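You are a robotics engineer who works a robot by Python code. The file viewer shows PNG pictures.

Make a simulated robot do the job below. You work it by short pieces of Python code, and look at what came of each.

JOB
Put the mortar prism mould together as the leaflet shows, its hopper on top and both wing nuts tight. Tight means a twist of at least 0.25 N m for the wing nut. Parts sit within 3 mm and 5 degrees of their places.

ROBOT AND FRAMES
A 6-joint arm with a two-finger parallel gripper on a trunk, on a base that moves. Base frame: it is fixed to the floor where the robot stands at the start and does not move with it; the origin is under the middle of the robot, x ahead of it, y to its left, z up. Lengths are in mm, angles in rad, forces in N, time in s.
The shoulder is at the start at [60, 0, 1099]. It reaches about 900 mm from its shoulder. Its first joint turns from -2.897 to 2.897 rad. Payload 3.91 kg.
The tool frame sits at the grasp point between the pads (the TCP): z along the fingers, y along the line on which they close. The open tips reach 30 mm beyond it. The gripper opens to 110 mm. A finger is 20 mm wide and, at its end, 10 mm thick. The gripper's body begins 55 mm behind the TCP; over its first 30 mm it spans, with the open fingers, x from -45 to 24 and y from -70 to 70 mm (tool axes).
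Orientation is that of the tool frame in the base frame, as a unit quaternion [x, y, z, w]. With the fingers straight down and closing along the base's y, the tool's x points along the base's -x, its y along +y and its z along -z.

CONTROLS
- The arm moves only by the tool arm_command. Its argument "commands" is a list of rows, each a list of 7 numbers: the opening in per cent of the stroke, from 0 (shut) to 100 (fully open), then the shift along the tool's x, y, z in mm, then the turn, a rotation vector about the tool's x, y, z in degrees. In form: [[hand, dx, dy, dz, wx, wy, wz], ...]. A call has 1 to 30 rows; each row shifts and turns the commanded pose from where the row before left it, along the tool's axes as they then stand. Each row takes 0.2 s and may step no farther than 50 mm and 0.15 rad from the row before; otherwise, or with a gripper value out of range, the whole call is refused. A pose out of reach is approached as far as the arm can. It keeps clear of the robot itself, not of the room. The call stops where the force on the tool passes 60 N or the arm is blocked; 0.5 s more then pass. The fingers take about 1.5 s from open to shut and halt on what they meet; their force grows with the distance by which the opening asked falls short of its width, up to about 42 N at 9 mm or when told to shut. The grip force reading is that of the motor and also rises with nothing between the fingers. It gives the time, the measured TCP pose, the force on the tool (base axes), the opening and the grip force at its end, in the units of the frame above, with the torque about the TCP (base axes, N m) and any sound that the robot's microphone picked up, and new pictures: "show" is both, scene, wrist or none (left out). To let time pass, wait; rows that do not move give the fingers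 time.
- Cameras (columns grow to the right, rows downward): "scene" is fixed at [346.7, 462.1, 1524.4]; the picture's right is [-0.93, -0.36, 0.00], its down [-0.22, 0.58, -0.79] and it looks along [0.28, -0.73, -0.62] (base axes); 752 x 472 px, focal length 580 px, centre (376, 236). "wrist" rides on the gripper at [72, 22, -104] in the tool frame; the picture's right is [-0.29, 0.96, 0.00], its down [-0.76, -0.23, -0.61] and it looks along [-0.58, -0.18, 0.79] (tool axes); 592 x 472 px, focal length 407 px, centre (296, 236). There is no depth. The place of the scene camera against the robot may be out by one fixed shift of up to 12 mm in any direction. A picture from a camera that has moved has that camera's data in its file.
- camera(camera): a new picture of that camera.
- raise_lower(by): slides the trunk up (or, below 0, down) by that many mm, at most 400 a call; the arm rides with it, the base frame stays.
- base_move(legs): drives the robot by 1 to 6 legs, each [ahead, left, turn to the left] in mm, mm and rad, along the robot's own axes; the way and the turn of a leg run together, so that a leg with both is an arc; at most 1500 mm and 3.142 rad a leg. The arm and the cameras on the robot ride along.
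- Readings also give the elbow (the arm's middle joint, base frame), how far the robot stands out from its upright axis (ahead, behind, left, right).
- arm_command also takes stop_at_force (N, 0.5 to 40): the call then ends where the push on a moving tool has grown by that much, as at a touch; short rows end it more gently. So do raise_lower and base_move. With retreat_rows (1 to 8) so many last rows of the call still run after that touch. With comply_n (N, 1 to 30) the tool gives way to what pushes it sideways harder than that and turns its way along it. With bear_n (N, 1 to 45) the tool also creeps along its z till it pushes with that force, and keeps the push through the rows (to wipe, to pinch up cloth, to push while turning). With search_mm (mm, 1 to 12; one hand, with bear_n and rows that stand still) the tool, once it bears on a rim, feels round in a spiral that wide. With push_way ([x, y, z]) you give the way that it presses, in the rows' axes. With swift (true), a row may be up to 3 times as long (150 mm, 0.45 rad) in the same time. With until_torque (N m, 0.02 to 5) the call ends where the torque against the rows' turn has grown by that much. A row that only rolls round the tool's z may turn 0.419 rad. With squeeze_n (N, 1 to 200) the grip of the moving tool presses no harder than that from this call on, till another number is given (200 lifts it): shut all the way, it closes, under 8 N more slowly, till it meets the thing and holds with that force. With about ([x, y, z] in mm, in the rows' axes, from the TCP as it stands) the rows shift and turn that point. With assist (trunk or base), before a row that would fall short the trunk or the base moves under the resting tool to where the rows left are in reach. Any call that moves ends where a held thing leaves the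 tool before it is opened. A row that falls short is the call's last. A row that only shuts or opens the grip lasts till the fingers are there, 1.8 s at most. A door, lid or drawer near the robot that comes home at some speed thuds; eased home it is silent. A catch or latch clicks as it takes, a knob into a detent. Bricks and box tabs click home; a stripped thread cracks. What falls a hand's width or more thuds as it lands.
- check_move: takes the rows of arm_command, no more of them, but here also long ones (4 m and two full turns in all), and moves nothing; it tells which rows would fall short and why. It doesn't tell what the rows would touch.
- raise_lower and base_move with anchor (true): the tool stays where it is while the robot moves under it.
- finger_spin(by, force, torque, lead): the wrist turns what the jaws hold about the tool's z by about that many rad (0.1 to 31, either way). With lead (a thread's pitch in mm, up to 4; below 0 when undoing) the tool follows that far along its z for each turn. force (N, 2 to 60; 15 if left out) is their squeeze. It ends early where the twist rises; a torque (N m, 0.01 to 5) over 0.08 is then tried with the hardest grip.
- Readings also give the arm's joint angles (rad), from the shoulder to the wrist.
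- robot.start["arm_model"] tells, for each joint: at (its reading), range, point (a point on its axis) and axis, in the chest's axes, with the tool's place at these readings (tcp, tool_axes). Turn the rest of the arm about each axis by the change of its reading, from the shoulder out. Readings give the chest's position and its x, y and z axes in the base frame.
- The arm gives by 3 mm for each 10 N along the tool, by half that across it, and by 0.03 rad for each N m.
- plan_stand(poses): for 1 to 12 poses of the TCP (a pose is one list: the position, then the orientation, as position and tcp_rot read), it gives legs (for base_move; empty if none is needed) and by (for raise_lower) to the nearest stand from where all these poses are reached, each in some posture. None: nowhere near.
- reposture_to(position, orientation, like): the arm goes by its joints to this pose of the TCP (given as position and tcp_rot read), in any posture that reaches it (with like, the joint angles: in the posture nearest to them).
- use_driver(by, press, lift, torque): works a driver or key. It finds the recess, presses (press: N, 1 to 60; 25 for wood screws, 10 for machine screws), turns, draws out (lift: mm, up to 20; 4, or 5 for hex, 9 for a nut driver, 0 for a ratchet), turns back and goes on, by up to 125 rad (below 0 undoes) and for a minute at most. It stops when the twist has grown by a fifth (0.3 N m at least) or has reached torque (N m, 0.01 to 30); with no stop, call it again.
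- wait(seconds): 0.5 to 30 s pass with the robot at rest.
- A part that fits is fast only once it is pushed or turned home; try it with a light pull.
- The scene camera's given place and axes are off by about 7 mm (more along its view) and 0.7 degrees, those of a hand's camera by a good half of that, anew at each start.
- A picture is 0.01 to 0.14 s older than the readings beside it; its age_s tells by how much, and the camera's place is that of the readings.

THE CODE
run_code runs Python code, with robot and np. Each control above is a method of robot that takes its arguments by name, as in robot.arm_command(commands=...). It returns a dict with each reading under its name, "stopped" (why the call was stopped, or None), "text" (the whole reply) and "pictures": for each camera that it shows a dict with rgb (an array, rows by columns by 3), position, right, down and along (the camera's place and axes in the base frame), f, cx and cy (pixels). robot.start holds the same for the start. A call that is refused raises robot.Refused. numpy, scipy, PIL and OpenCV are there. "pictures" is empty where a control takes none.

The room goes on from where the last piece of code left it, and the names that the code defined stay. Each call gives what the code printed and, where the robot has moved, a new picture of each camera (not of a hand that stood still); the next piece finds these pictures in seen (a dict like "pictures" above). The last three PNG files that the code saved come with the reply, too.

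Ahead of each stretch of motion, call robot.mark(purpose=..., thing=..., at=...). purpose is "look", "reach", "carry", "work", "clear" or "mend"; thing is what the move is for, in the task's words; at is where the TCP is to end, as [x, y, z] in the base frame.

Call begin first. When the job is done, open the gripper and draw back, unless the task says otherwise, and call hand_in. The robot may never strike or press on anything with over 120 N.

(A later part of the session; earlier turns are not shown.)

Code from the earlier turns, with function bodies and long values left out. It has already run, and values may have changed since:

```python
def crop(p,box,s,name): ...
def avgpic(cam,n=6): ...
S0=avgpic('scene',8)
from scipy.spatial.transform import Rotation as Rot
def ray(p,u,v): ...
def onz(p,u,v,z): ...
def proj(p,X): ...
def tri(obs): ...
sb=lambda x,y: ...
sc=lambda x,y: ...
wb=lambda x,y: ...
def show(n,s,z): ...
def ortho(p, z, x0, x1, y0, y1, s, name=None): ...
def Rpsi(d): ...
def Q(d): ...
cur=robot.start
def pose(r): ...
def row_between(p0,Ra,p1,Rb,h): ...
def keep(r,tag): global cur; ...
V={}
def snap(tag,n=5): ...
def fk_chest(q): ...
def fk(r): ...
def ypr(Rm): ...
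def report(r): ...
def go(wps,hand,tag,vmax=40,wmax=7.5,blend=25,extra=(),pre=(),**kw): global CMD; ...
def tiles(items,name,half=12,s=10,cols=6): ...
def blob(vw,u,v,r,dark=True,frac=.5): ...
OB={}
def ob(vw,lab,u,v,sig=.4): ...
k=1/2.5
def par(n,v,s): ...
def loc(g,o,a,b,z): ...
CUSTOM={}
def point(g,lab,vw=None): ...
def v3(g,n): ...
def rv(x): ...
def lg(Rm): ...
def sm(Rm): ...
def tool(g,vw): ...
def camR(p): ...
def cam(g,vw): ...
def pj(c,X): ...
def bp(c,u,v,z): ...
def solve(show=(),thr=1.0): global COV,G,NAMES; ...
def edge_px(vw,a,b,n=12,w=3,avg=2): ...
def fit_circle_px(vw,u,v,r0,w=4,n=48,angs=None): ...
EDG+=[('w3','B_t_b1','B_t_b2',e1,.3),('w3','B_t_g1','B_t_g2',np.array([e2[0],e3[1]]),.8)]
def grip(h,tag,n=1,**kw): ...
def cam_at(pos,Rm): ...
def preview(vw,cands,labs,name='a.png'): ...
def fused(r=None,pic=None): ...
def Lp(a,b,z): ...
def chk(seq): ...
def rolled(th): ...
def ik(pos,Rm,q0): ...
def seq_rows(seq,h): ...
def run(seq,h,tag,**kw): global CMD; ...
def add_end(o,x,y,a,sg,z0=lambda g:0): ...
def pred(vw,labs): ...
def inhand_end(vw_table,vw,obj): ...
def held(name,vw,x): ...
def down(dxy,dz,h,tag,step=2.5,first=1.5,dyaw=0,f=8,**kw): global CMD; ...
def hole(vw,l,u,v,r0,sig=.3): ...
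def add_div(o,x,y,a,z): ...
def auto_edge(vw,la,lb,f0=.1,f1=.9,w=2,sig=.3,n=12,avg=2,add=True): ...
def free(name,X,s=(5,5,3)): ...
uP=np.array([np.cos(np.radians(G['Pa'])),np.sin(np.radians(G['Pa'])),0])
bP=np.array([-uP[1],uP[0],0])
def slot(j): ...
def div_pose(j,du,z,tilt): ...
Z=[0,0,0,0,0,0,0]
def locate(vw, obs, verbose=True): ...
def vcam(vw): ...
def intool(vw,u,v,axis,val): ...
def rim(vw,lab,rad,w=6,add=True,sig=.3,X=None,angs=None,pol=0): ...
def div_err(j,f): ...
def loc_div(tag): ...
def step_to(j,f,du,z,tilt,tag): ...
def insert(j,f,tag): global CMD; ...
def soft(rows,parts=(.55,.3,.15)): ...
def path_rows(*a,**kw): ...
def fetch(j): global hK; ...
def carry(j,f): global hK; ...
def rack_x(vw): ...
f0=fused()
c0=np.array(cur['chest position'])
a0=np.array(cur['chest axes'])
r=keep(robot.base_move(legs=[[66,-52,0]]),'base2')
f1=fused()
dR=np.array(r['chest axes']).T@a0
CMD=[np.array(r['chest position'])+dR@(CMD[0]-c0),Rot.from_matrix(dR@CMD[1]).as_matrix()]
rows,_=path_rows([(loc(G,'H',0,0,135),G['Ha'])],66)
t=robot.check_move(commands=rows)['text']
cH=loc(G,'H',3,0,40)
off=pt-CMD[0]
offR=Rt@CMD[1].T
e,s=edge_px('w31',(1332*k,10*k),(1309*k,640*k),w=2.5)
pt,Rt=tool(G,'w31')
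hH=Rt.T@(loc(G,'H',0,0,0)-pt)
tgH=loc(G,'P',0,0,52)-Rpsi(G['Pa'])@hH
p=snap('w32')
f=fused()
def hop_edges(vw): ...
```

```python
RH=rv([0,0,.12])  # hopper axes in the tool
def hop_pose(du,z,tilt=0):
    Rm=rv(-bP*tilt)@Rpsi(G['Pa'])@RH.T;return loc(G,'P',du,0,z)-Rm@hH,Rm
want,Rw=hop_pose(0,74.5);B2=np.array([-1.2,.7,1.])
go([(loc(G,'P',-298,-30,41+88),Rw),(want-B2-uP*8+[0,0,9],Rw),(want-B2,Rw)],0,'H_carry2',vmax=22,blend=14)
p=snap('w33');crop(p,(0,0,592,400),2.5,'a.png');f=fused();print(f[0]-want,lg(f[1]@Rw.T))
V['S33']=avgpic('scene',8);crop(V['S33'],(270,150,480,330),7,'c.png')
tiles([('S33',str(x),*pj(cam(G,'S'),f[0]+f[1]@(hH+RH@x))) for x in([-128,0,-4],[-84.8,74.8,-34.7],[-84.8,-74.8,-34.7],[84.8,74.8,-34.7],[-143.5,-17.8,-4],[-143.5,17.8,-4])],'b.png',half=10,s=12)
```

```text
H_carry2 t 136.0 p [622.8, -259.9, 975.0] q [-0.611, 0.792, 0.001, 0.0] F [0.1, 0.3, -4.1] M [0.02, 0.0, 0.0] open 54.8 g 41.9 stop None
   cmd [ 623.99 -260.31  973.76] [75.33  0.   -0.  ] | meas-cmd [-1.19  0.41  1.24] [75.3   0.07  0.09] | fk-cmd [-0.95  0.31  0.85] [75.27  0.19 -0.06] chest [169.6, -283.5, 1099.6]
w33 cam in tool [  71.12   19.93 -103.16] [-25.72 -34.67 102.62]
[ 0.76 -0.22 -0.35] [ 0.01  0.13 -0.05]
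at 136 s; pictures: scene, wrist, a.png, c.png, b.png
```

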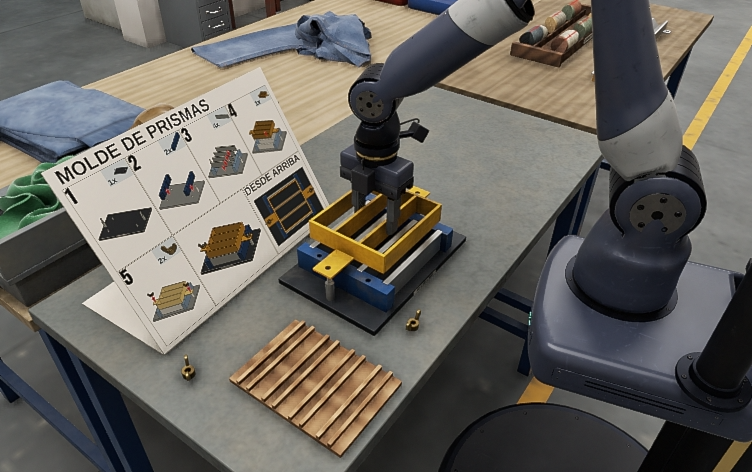

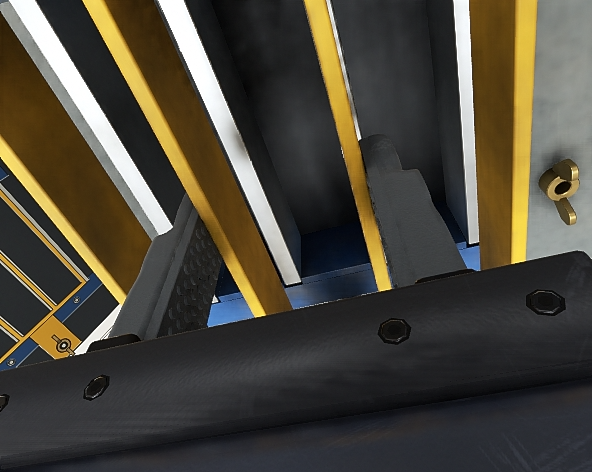

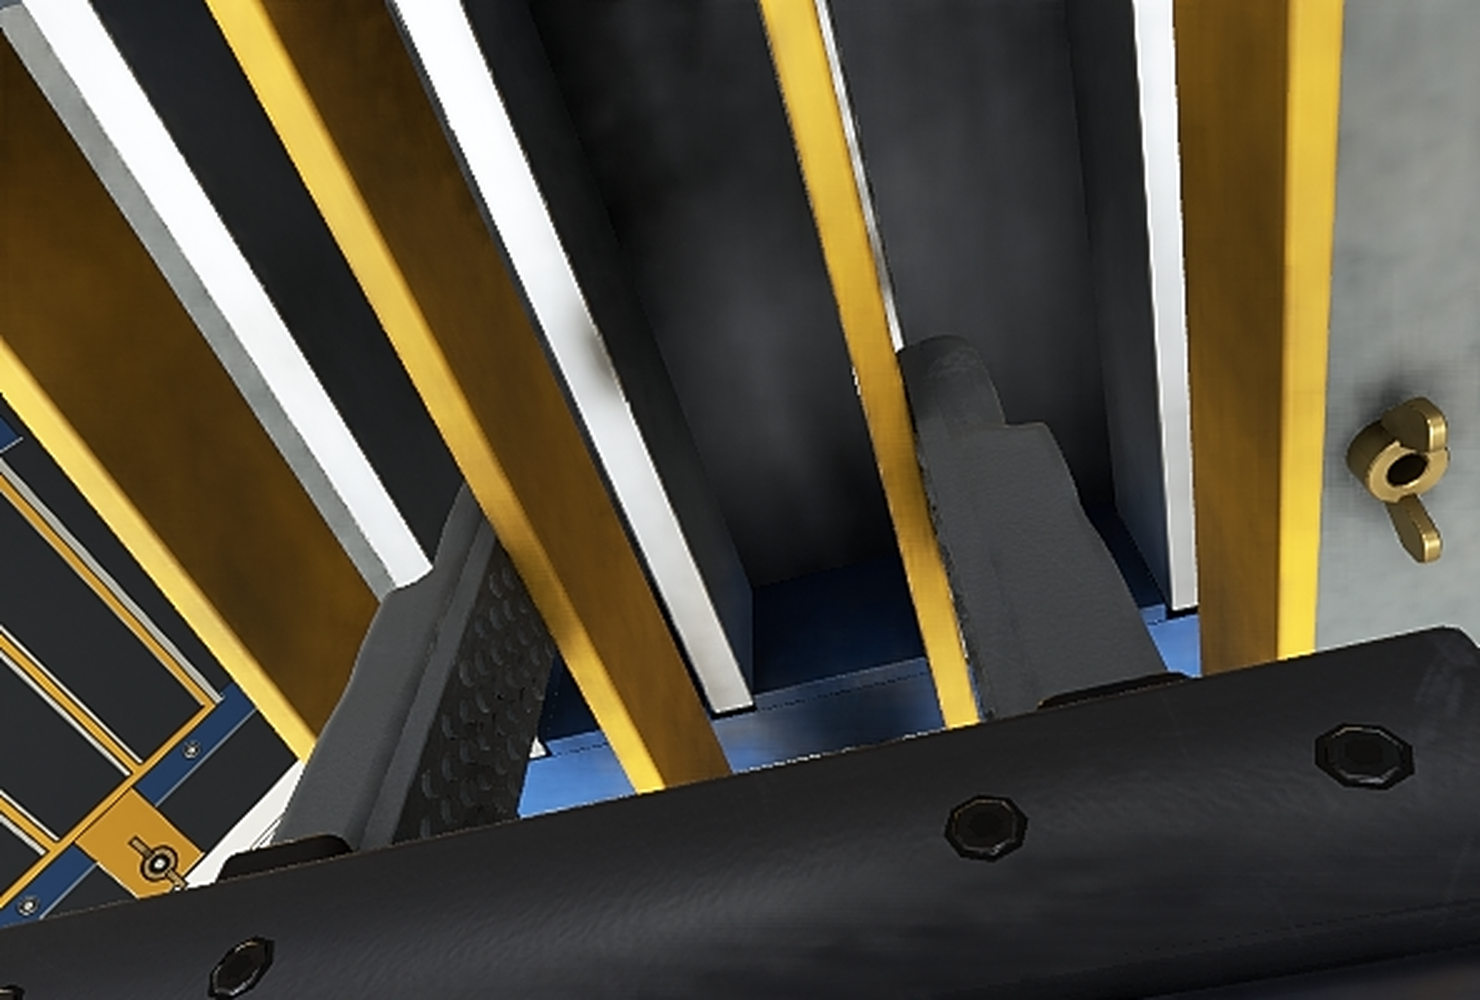

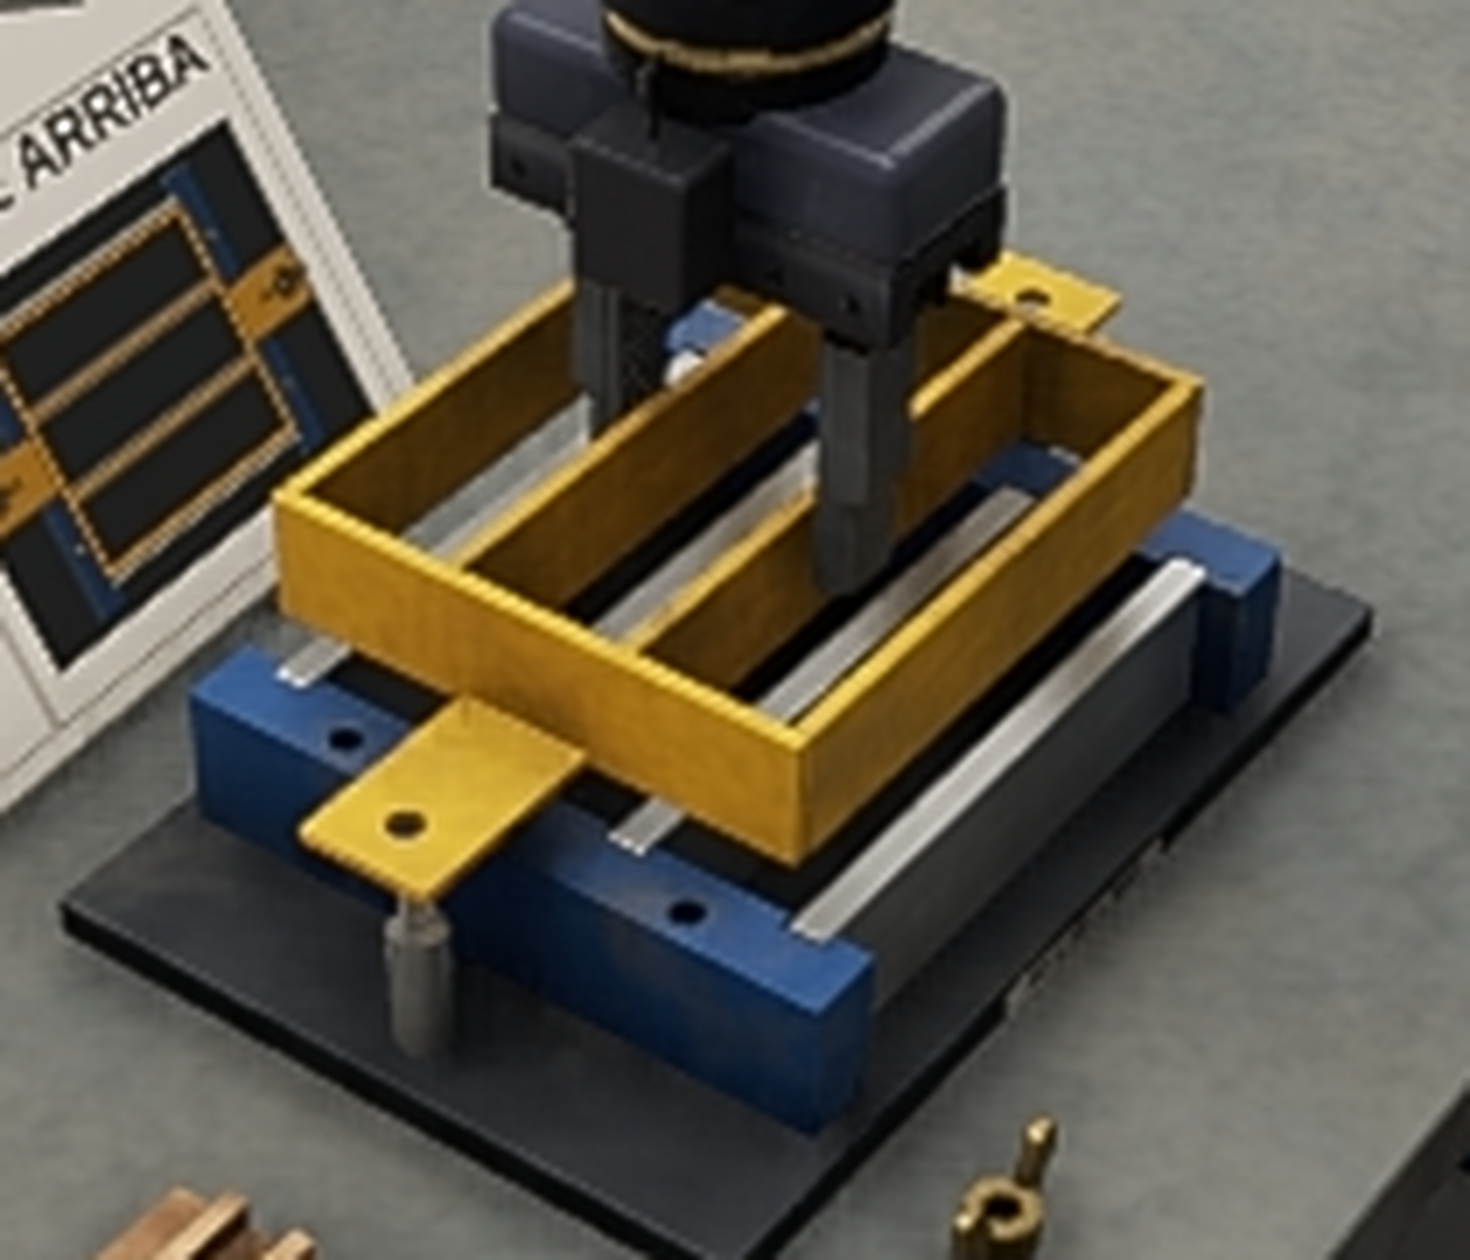

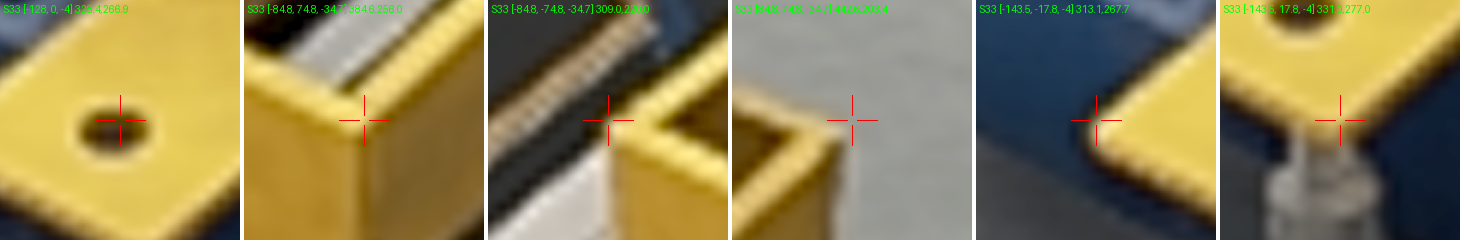

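```python
for n,a in(('Eq1',25+5.9),('Eq2',25-5.9),('Eq3',-75+5.9),('Eq4',75-5.9)): CUSTOM[n]=(lambda a:lambda g,vw:loc(g,'E',a,-9.15,g['bz']+40))(a)
obs=[(l,u*k,v*k,.7) for l,u,v in(('Eq1',712,719),('Eq2',757,711),('Eq3',1168,618),('Eq4',551,755))]
tiles([('w33',l,u,v) for l,u,v,s in obs],'a.png',half=14,s=12,cols=4)
f=locate('w33',obs)
def hop_err(f):
    out=[]
    for s_,l in((1,'st_1'),(-1,'st_2')):
        d=f[0]+f[1]@(hH+RH@[s_*G['su'],0,0])-point(G,l);out.append([d@uP,d@bP,d[2]])
    print('right / left hole vs stud top (u,b,z)',np.round(out,2).tolist());return np.array(out)
e=hop_err(f)
for (u,v),l,z in zip(((1033,298),(405,824)),('st_1','st_2'),e[:,2]):
    b=blob('S33',270+u/7,150+v/7,3.8);d=bp(cam(G,'S'),b[0],b[1],point(G,l)[2]+z+4)-point(G,l);print(l,b,d@uP,d@bP, 'stud residual',pj(cam(G,'S'),point(G,l))-OB[('S',l)][:2])
print(pj(cam(G,'S'),point(G,'H_h1'))-OB[('S','H_h1')][:2])
hop_edges('w33')
```

```text
locate [ 0.26  0.19 -0.45 -0.01 -0.   -0.01] [-1.41  0.62  1.45 -1.15 -1.69  0.62  1.59 -0.22]
right / left hole vs stud top (u,b,z) [[0.2, -0.76, 3.97], [0.2, -1.03, 3.84]]
st_1 (np.float64(417.5974095316934), np.float64(192.506279564806), array([2.4 , 5.22])) 1.3387046746132754 -0.4429836661533658 stud residual [-0.06 -0.06]
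st_2 (np.float64(327.9311338955739), np.float64(267.80910906382417), array([3.59, 5.57])) 1.7508457031698812 -0.413335353518061 stud residual [0.01 0.12]
[0.01 0.27]
w33 [array([ 73.47, -27.14,   6.72]), array([-37.33, -27.36,   6.72])] 0.07
w33 [array([56.3 , 28.56,  6.72]), array([-38.42,  27.39,   6.72])] 0.66
w33 [array([41.87, 74.64,  6.72]), array([-38.83,  74.5 ,   6.72])] 0.04
at 136 s; pictures: a.png
```

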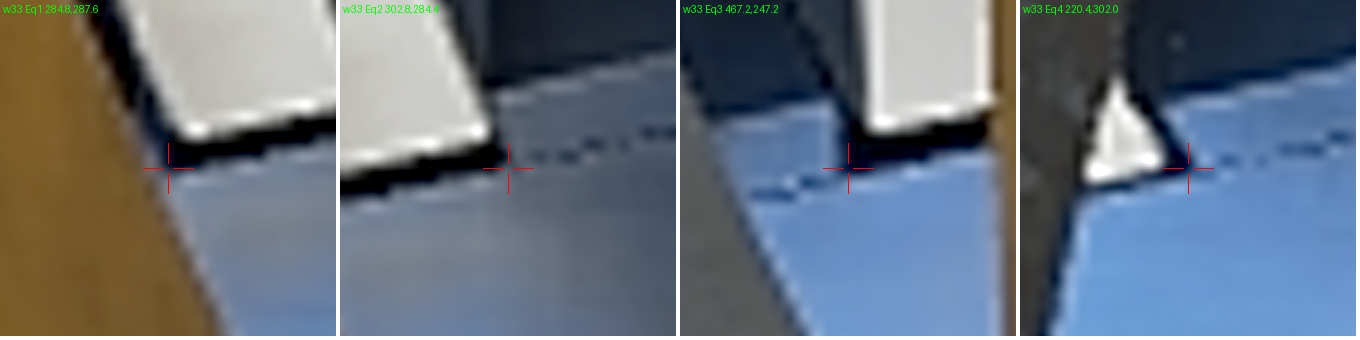

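```python
d=-.6*uP+.6*bP
down(d[:2],3.9+18+2,0,'H_in',f=9,first=1)
f=fused();hop_err(f)
V['S34']=avgpic('scene',8);crop(V['S34'],(270,150,480,330),7,'c.png')
```

```text
H_in t 139.3 p [621.7, -260.2, 954.1] q [-0.611, 0.792, 0.0, 0.0] F [0.0, -0.5, -4.3] M [-0.04, 0.09, -0.01] open 54.8 g 41.6 stop stopped in row 11: the force on the tool changed by as much as was asked; the commanded pose now lies on the row's line, as far along as the tool got
   cmd [ 623.26 -260.73  949.86] [75.33  0.   -0.  ] | meas-cmd [-1.56  0.53  4.24] [75.3  0.  -0. ] | fk-cmd [-1.01 -0.16  3.6 ] [75.26  0.08 -0.06] chest [169.6, -283.5, 1099.6]
time: 139.3
position: [621.7, -260.2, 954.1]
tcp_rot: [-0.611, 0.792, 0.0, 0.0]
ft_force: [0.0, -0.5, -4.3]
wrist_torque: [-0.04, 0.09, -0.01]
opening: 54.8
grasp_force: 41.6
joint angles: [-0.054, 0.592, 0.0, 1.768, 0.0, 0.782, -1.257]
elbow: [407.1, -273.1, 1418.3]
joints allow a turn about the tool's z of: [4.189, -1.745]
trunk travel left (down, up): [-539.0, 51.0]
robot x, y, heading: [166.2, -283.3, 0.003]
stands out: [514.0, 296.0, 296.0, 296.0]
chest position: [169.6, -283.5, 1099.6]
chest axes: [[1.0, 0.0025, -0.0009], [-0.0025, 1.0, -0.0005], [0.0009, 0.0005, 1.0]]
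stopped in row 11: the force on the tool changed by as much as was asked; the commanded pose now lies on the row's line, as far along as the tool got
   at [ 622.33 -260.53  953.77] [75.28  0.05  0.01] z-T 94.83899764750379
right / left hole vs stud top (u,b,z) [[-1.02, 0.37, -16.28], [-1.02, 0.14, -16.3]]
at 139 s; pictures: scene, wrist, c.png
```

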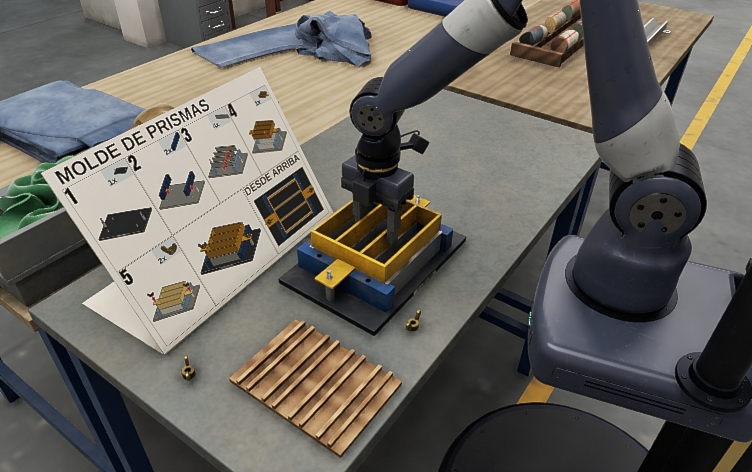

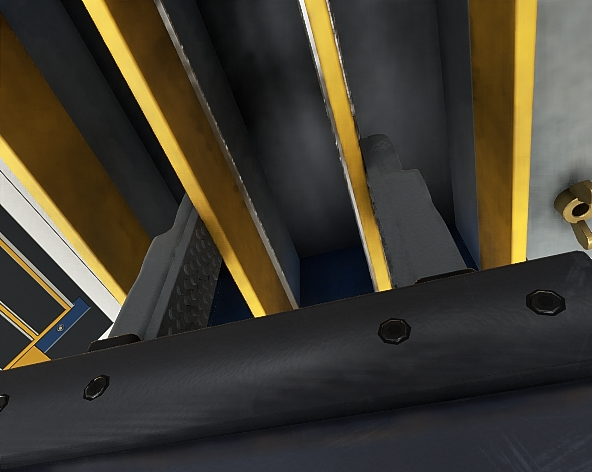

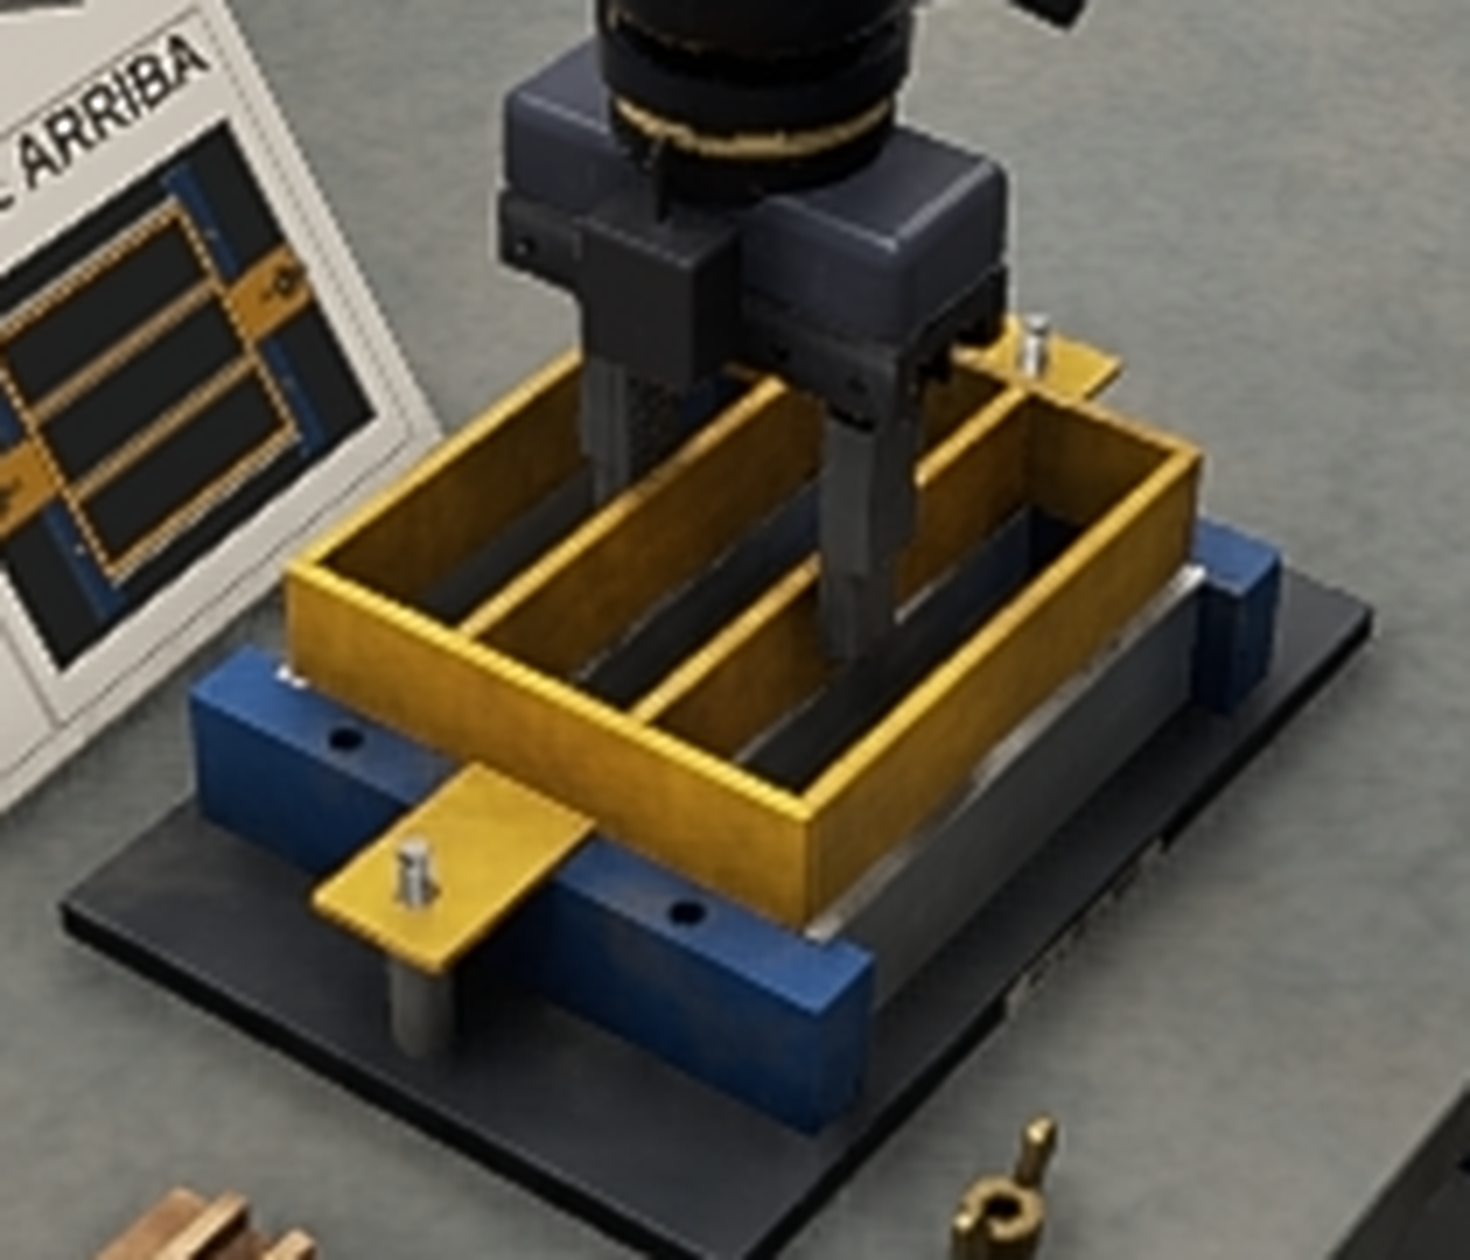

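```python
robot.mark(purpose='work',thing='hopper',at=list(map(float,CMD[0]-[0,0,1])))
run([(CMD[0]-[0,0,z],CMD[1]) for z in(1.5,3,3,3)],0,'H_press');print(cur.get('mean force'));hop_err(fused())
crop(V['cK3'],(400,188,470,266),14,'a.png');crop(V['w33'],(525,150,592,232),14,'b.png');crop(S0,(168,345,208,390),22,'c.png')
```

```text
H_press t 140.1 p [622.0, -259.8, 954.0] q [-0.61, 0.792, -0.001, 0.0] F [-1.0, -2.0, 5.7] M [-0.36, -0.26, -0.25] open 54.6 g 41.8 stop None
   cmd [ 622.33 -260.53  950.77] [75.28  0.05  0.01] | meas-cmd [-0.33  0.73  3.23] [75.21 -0.07 -0.09] | fk-cmd [-0.08  0.16  3.02] [75.23  0.11 -0.14] chest [169.2, -283.5, 1099.7]
[-0.98, -0.31, 3.92]
right / left hole vs stud top (u,b,z) [[-0.63, 0.29, -16.07], [-0.63, -0.15, -16.45]]
at 140 s; pictures: scene, wrist, a.png, b.png, c.png
```

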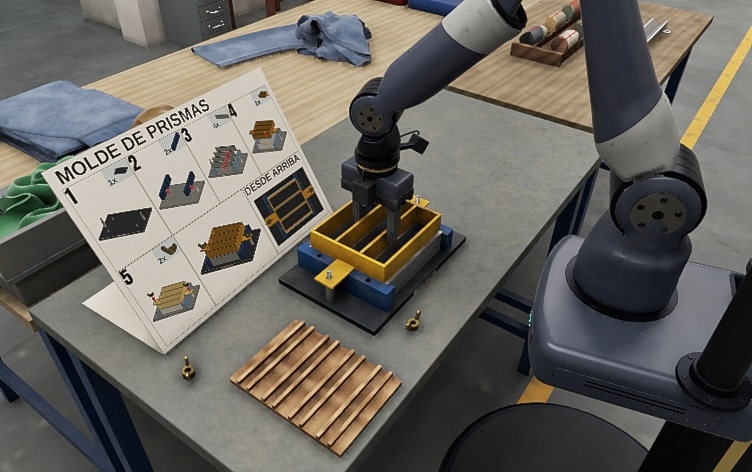

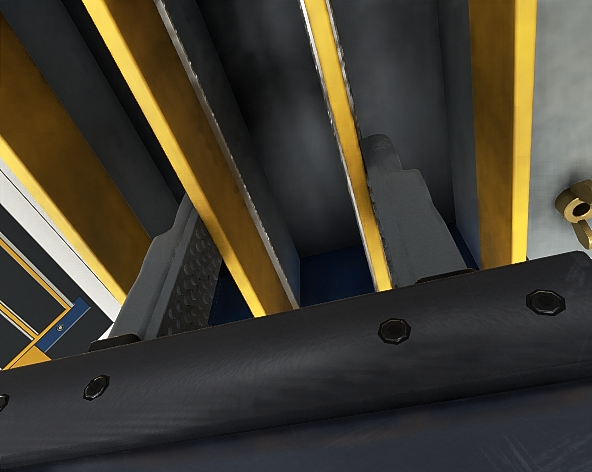

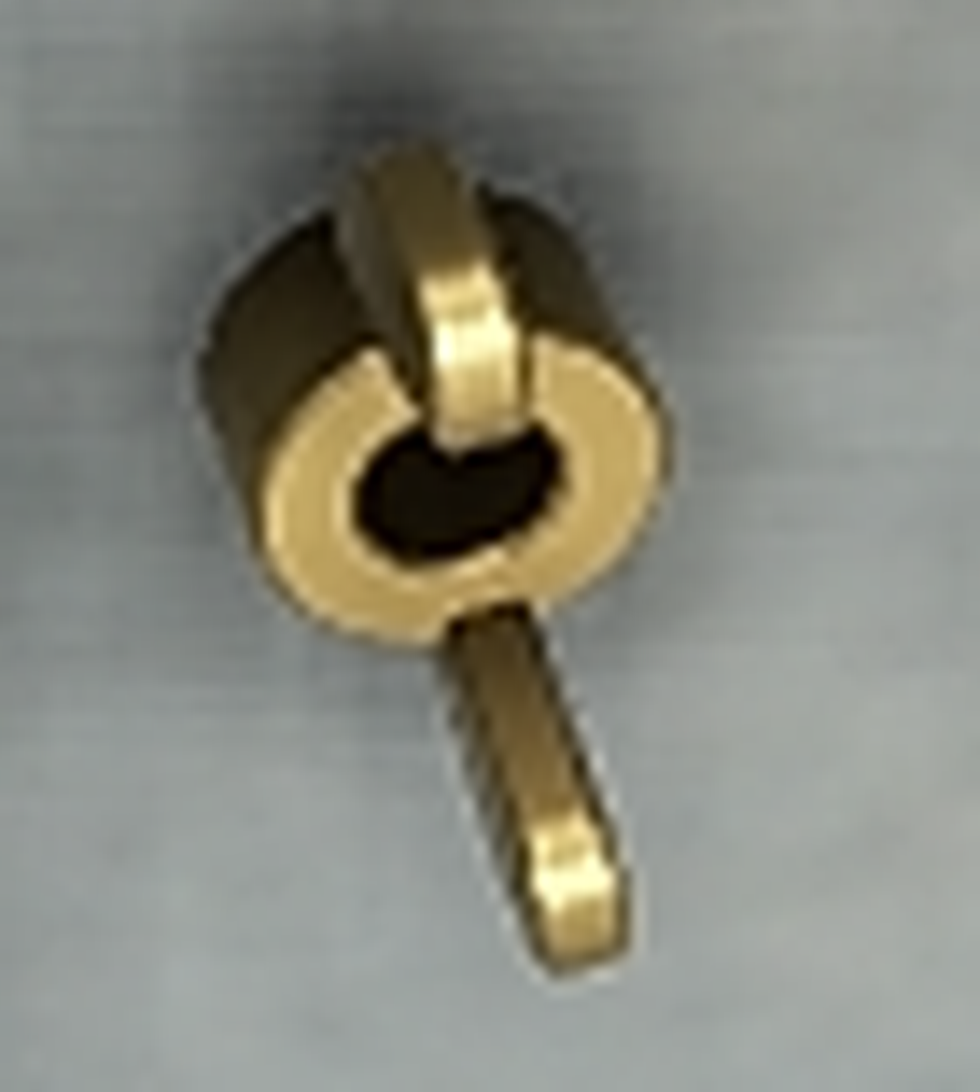

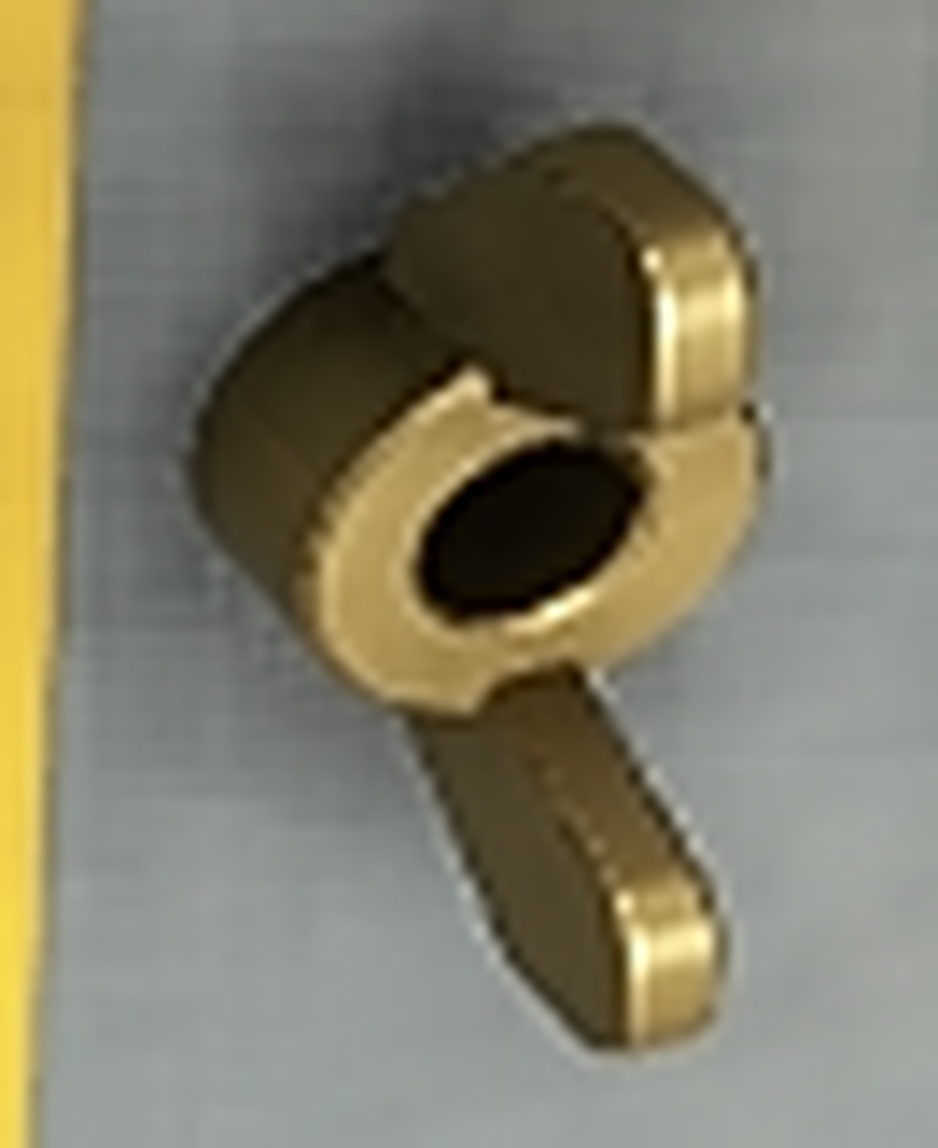

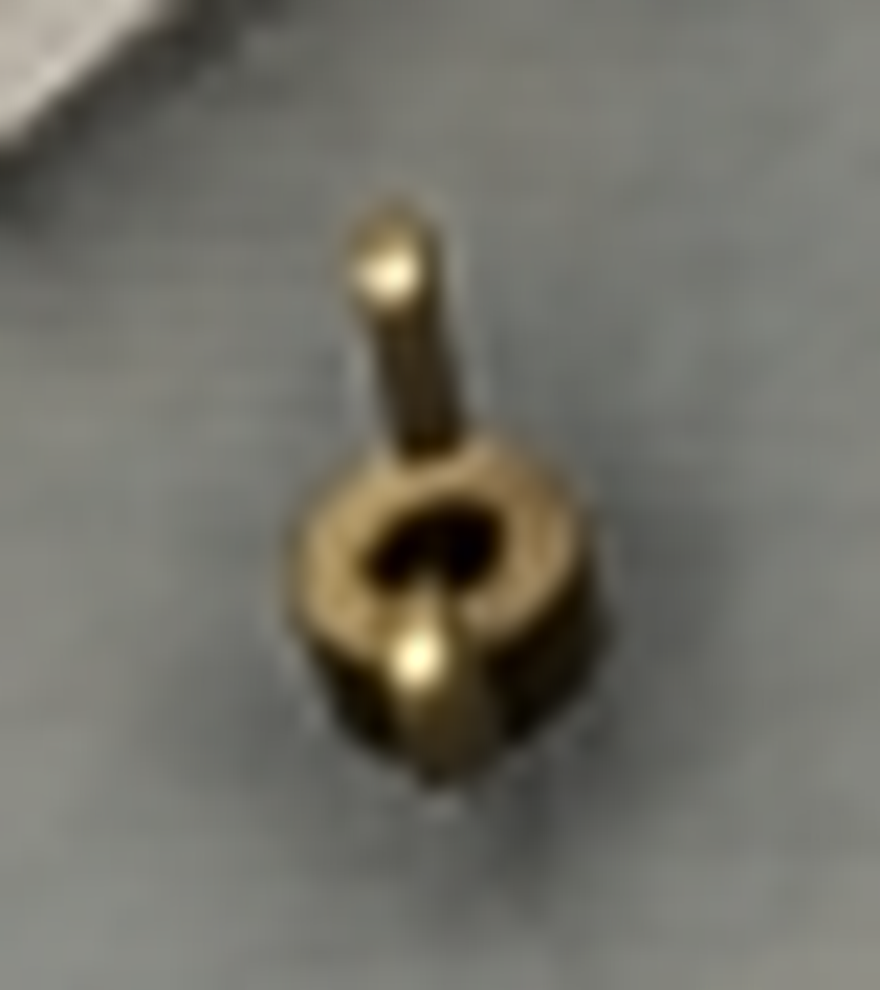

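```python
par('nh',12,3);par('nw',18,4);par('nwz',24,5)
def add_nut(o,x,y,a):
    par(o+'x',x,10);par(o+'y',y,10);par(o+'a',a,20)
    CUSTOM[o+'_c']=lambda g,vw:loc(g,o,0,0,g['nh']);CUSTOM[o+'_w1']=lambda g,vw:loc(g,o,-g['nw'],0,g['nwz']);CUSTOM[o+'_w2']=lambda g,vw:loc(g,o,g['nw'],0,g['nwz'])
add_nut('N1',514,-138,80);add_nut('N2',784,64,100)
for l,u,v in(('N1_c',461,488),('N1_w1',473,350),('N1_w2',574,890)): ob('cK3',l,400+u/14,188+v/14,.4 if l[-1]=='c' else .8)
for l,u,v in(('N1_c',536,535),('N1_w1',700,310),('N1_w2',671,945)): ob('w33',l,525+u/14,150+v/14,.4 if l[-1]=='c' else .8)
for l,u,v in(('N1_c',435,543),('N1_w1',560,275),('N1_w2',303,585)): ob('S',l,395+u/24,300+v/24,.4)
for l,u,v in(('N2_c',437,555),('N2_w1',390,268),('N2_w2',418,652)): ob('S',l,168+u/22,345+v/22,.4)
for n,a in(('Eq1',25+5.4),('Eq2',25-5.4),('Eq3',-75+5.4),('Eq4',75-5.4)): CUSTOM[n]=(lambda a:lambda g,vw:loc(g,'E',a,-9.15,g['bz']+40))(a)
for l,u,v,s in obs: ob('w33',l,u,v,s)
ob('cK3','E_h2',145.79,335.09,.3)
solve(show=('N','nh','nw','w33.p'),thr=1.5);T=G['T']
c=cam(G,'cK3');print('hub dia',np.linalg.norm(bp(c,400+260/14,188+530/14,T+G['nh'])-bp(c,400+665/14,188+445/14,T+G['nh'])),'bore',np.linalg.norm(bp(c,400+352/14,188+510/14,T+G['nh'])-bp(c,400+568/14,188+466/14,T+G['nh'])),'wing t',np.linalg.norm(bp(c,400+425/14,188+358/14,T+24)-bp(c,400+525/14,188+340/14,T+24)))
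c=cam(G,'w33');nd=loc(G,'N1',1,0,0)-loc(G,'N1',0,0,0);nb=np.array([-nd[1],nd[0],0]);o0=loc(G,'N1',0,-2.2,0)
for u,v in((400,215),(530,155),(640,250),(655,420),(495,395),(410,720),(505,960),(590,1045),(625,930),(500,700)):
    d=bp(c,525+u/14,150+v/14,0)-c[0];X=c[0]+d*((o0-c[0])@nb)/(d@nb)-o0;print(round(X@nd,1),round(X[2],1))
```

```text
chi2 321.1 dof 636
  res w5 L2 [-0.32 -1.7 ]
nh=11.22±0.43, nw=16.01±0.27, nwz=21.17±0.43, N1x=513.55±0.31, N1y=-138.13±0.39, N1a=78.24±0.84, N2x=781.64±0.71, N2y=67.45±0.70, N2a=128.35±1.35, w33.p0=1.12±0.28, w33.p1=0.38±0.31, w33.p2=-1.10±0.34
hub dia 17.39632331403868 bore 9.27513459671757 wing t 3.929798499706153
-12.4 4.2
-20.7 14.1
-20.8 22.2
-13.9 23.8
-8.1 12.0
12.8 5.7
20.2 14.1
19.7 21.1
11.8 23.3
6.8 13.1
at 140 s; pictures: none, as the robot has not moved
```

```python
yN=G['N1a']+90;cN=loc(G,'N1',0,0,38);B3=np.array([-1.,.5,0])
robot.mark(purpose='clear',thing='hopper',at=list(map(float,CMD[0]+[0,0,45])))
grip(59,'H_rel')
wps=[(CMD[0]+[0,0,48],CMD[1]),(cN-B3+[0,0,98],yN-12),(cN-B3+[0,0,28],yN)]
rows,_=path_rows(wps,50,vmax=28,blend=22);t=robot.check_move(commands=rows)['text'];print(len(rows),t)
if t.startswith('every'):
    robot.mark(purpose='reach',thing='first wing nut',at=list(map(float,cN)))
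    go(wps,lambda f:59 if f<.3 else 49,'N1_high',vmax=28,blend=22)
    p=snap('w35');crop(p,(0,0,592,400),2.5,'a.png');f=fused();print(f[0]-cN,ypr(f[1]),cur['joint angles'])
    tiles(pred('w35',['N1_c','N1_w1','N1_w2']),'b.png',half=28,s=8,cols=3)
    V['S35']=avgpic('scene',8);crop(V['S35'],(270,150,480,330),7,'c.png')
```

```text
H_rel t 141.1 p [623.1, -260.5, 951.9] q [-0.611, 0.792, 0.0, -0.001] F [-0.1, -0.8, 0.6] M [-0.02, -0.01, -0.04] open 64.4 g 0.1 stop None
   cmd [ 622.33 -260.53  950.77] [75.28  0.05  0.01] | meas-cmd [0.77 0.03 1.13] [75.3   0.09 -0.07] | fk-cmd [ 0.29 -0.28  2.35] [75.27  0.18 -0.06] chest [169.4, -283.5, 1099.7]
18 every row is in reach
N1_high t 145.0 p [513.5, -138.8, 922.0] q [0.995, -0.102, -0.002, 0.003] F [0.4, 0.5, 0.7] M [-0.04, -0.01, 0.0] open 53.9 g 0.1 stop None
   cmd [ 514.55 -138.63  924.91] [168.24   0.    -0.  ] | meas-cmd [-1.05 -0.17 -2.91] [168.29   0.26  -0.32] | fk-cmd [-0.87 -1.09 -1.57] [168.24   0.38  -0.32] chest [169.2, -283.1, 1099.6]
w35 cam in tool [  74.45   21.63 -105.12] [-25.66 -34.92 102.6 ]
[ 0.95 -1.05 25.72] [168.25   0.29  -0.27] [-0.464, 0.543, 0.0, 2.023, -0.002, 0.583, -2.468]
at 145 s; pictures: scene, wrist, a.png, b.png, c.png
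```

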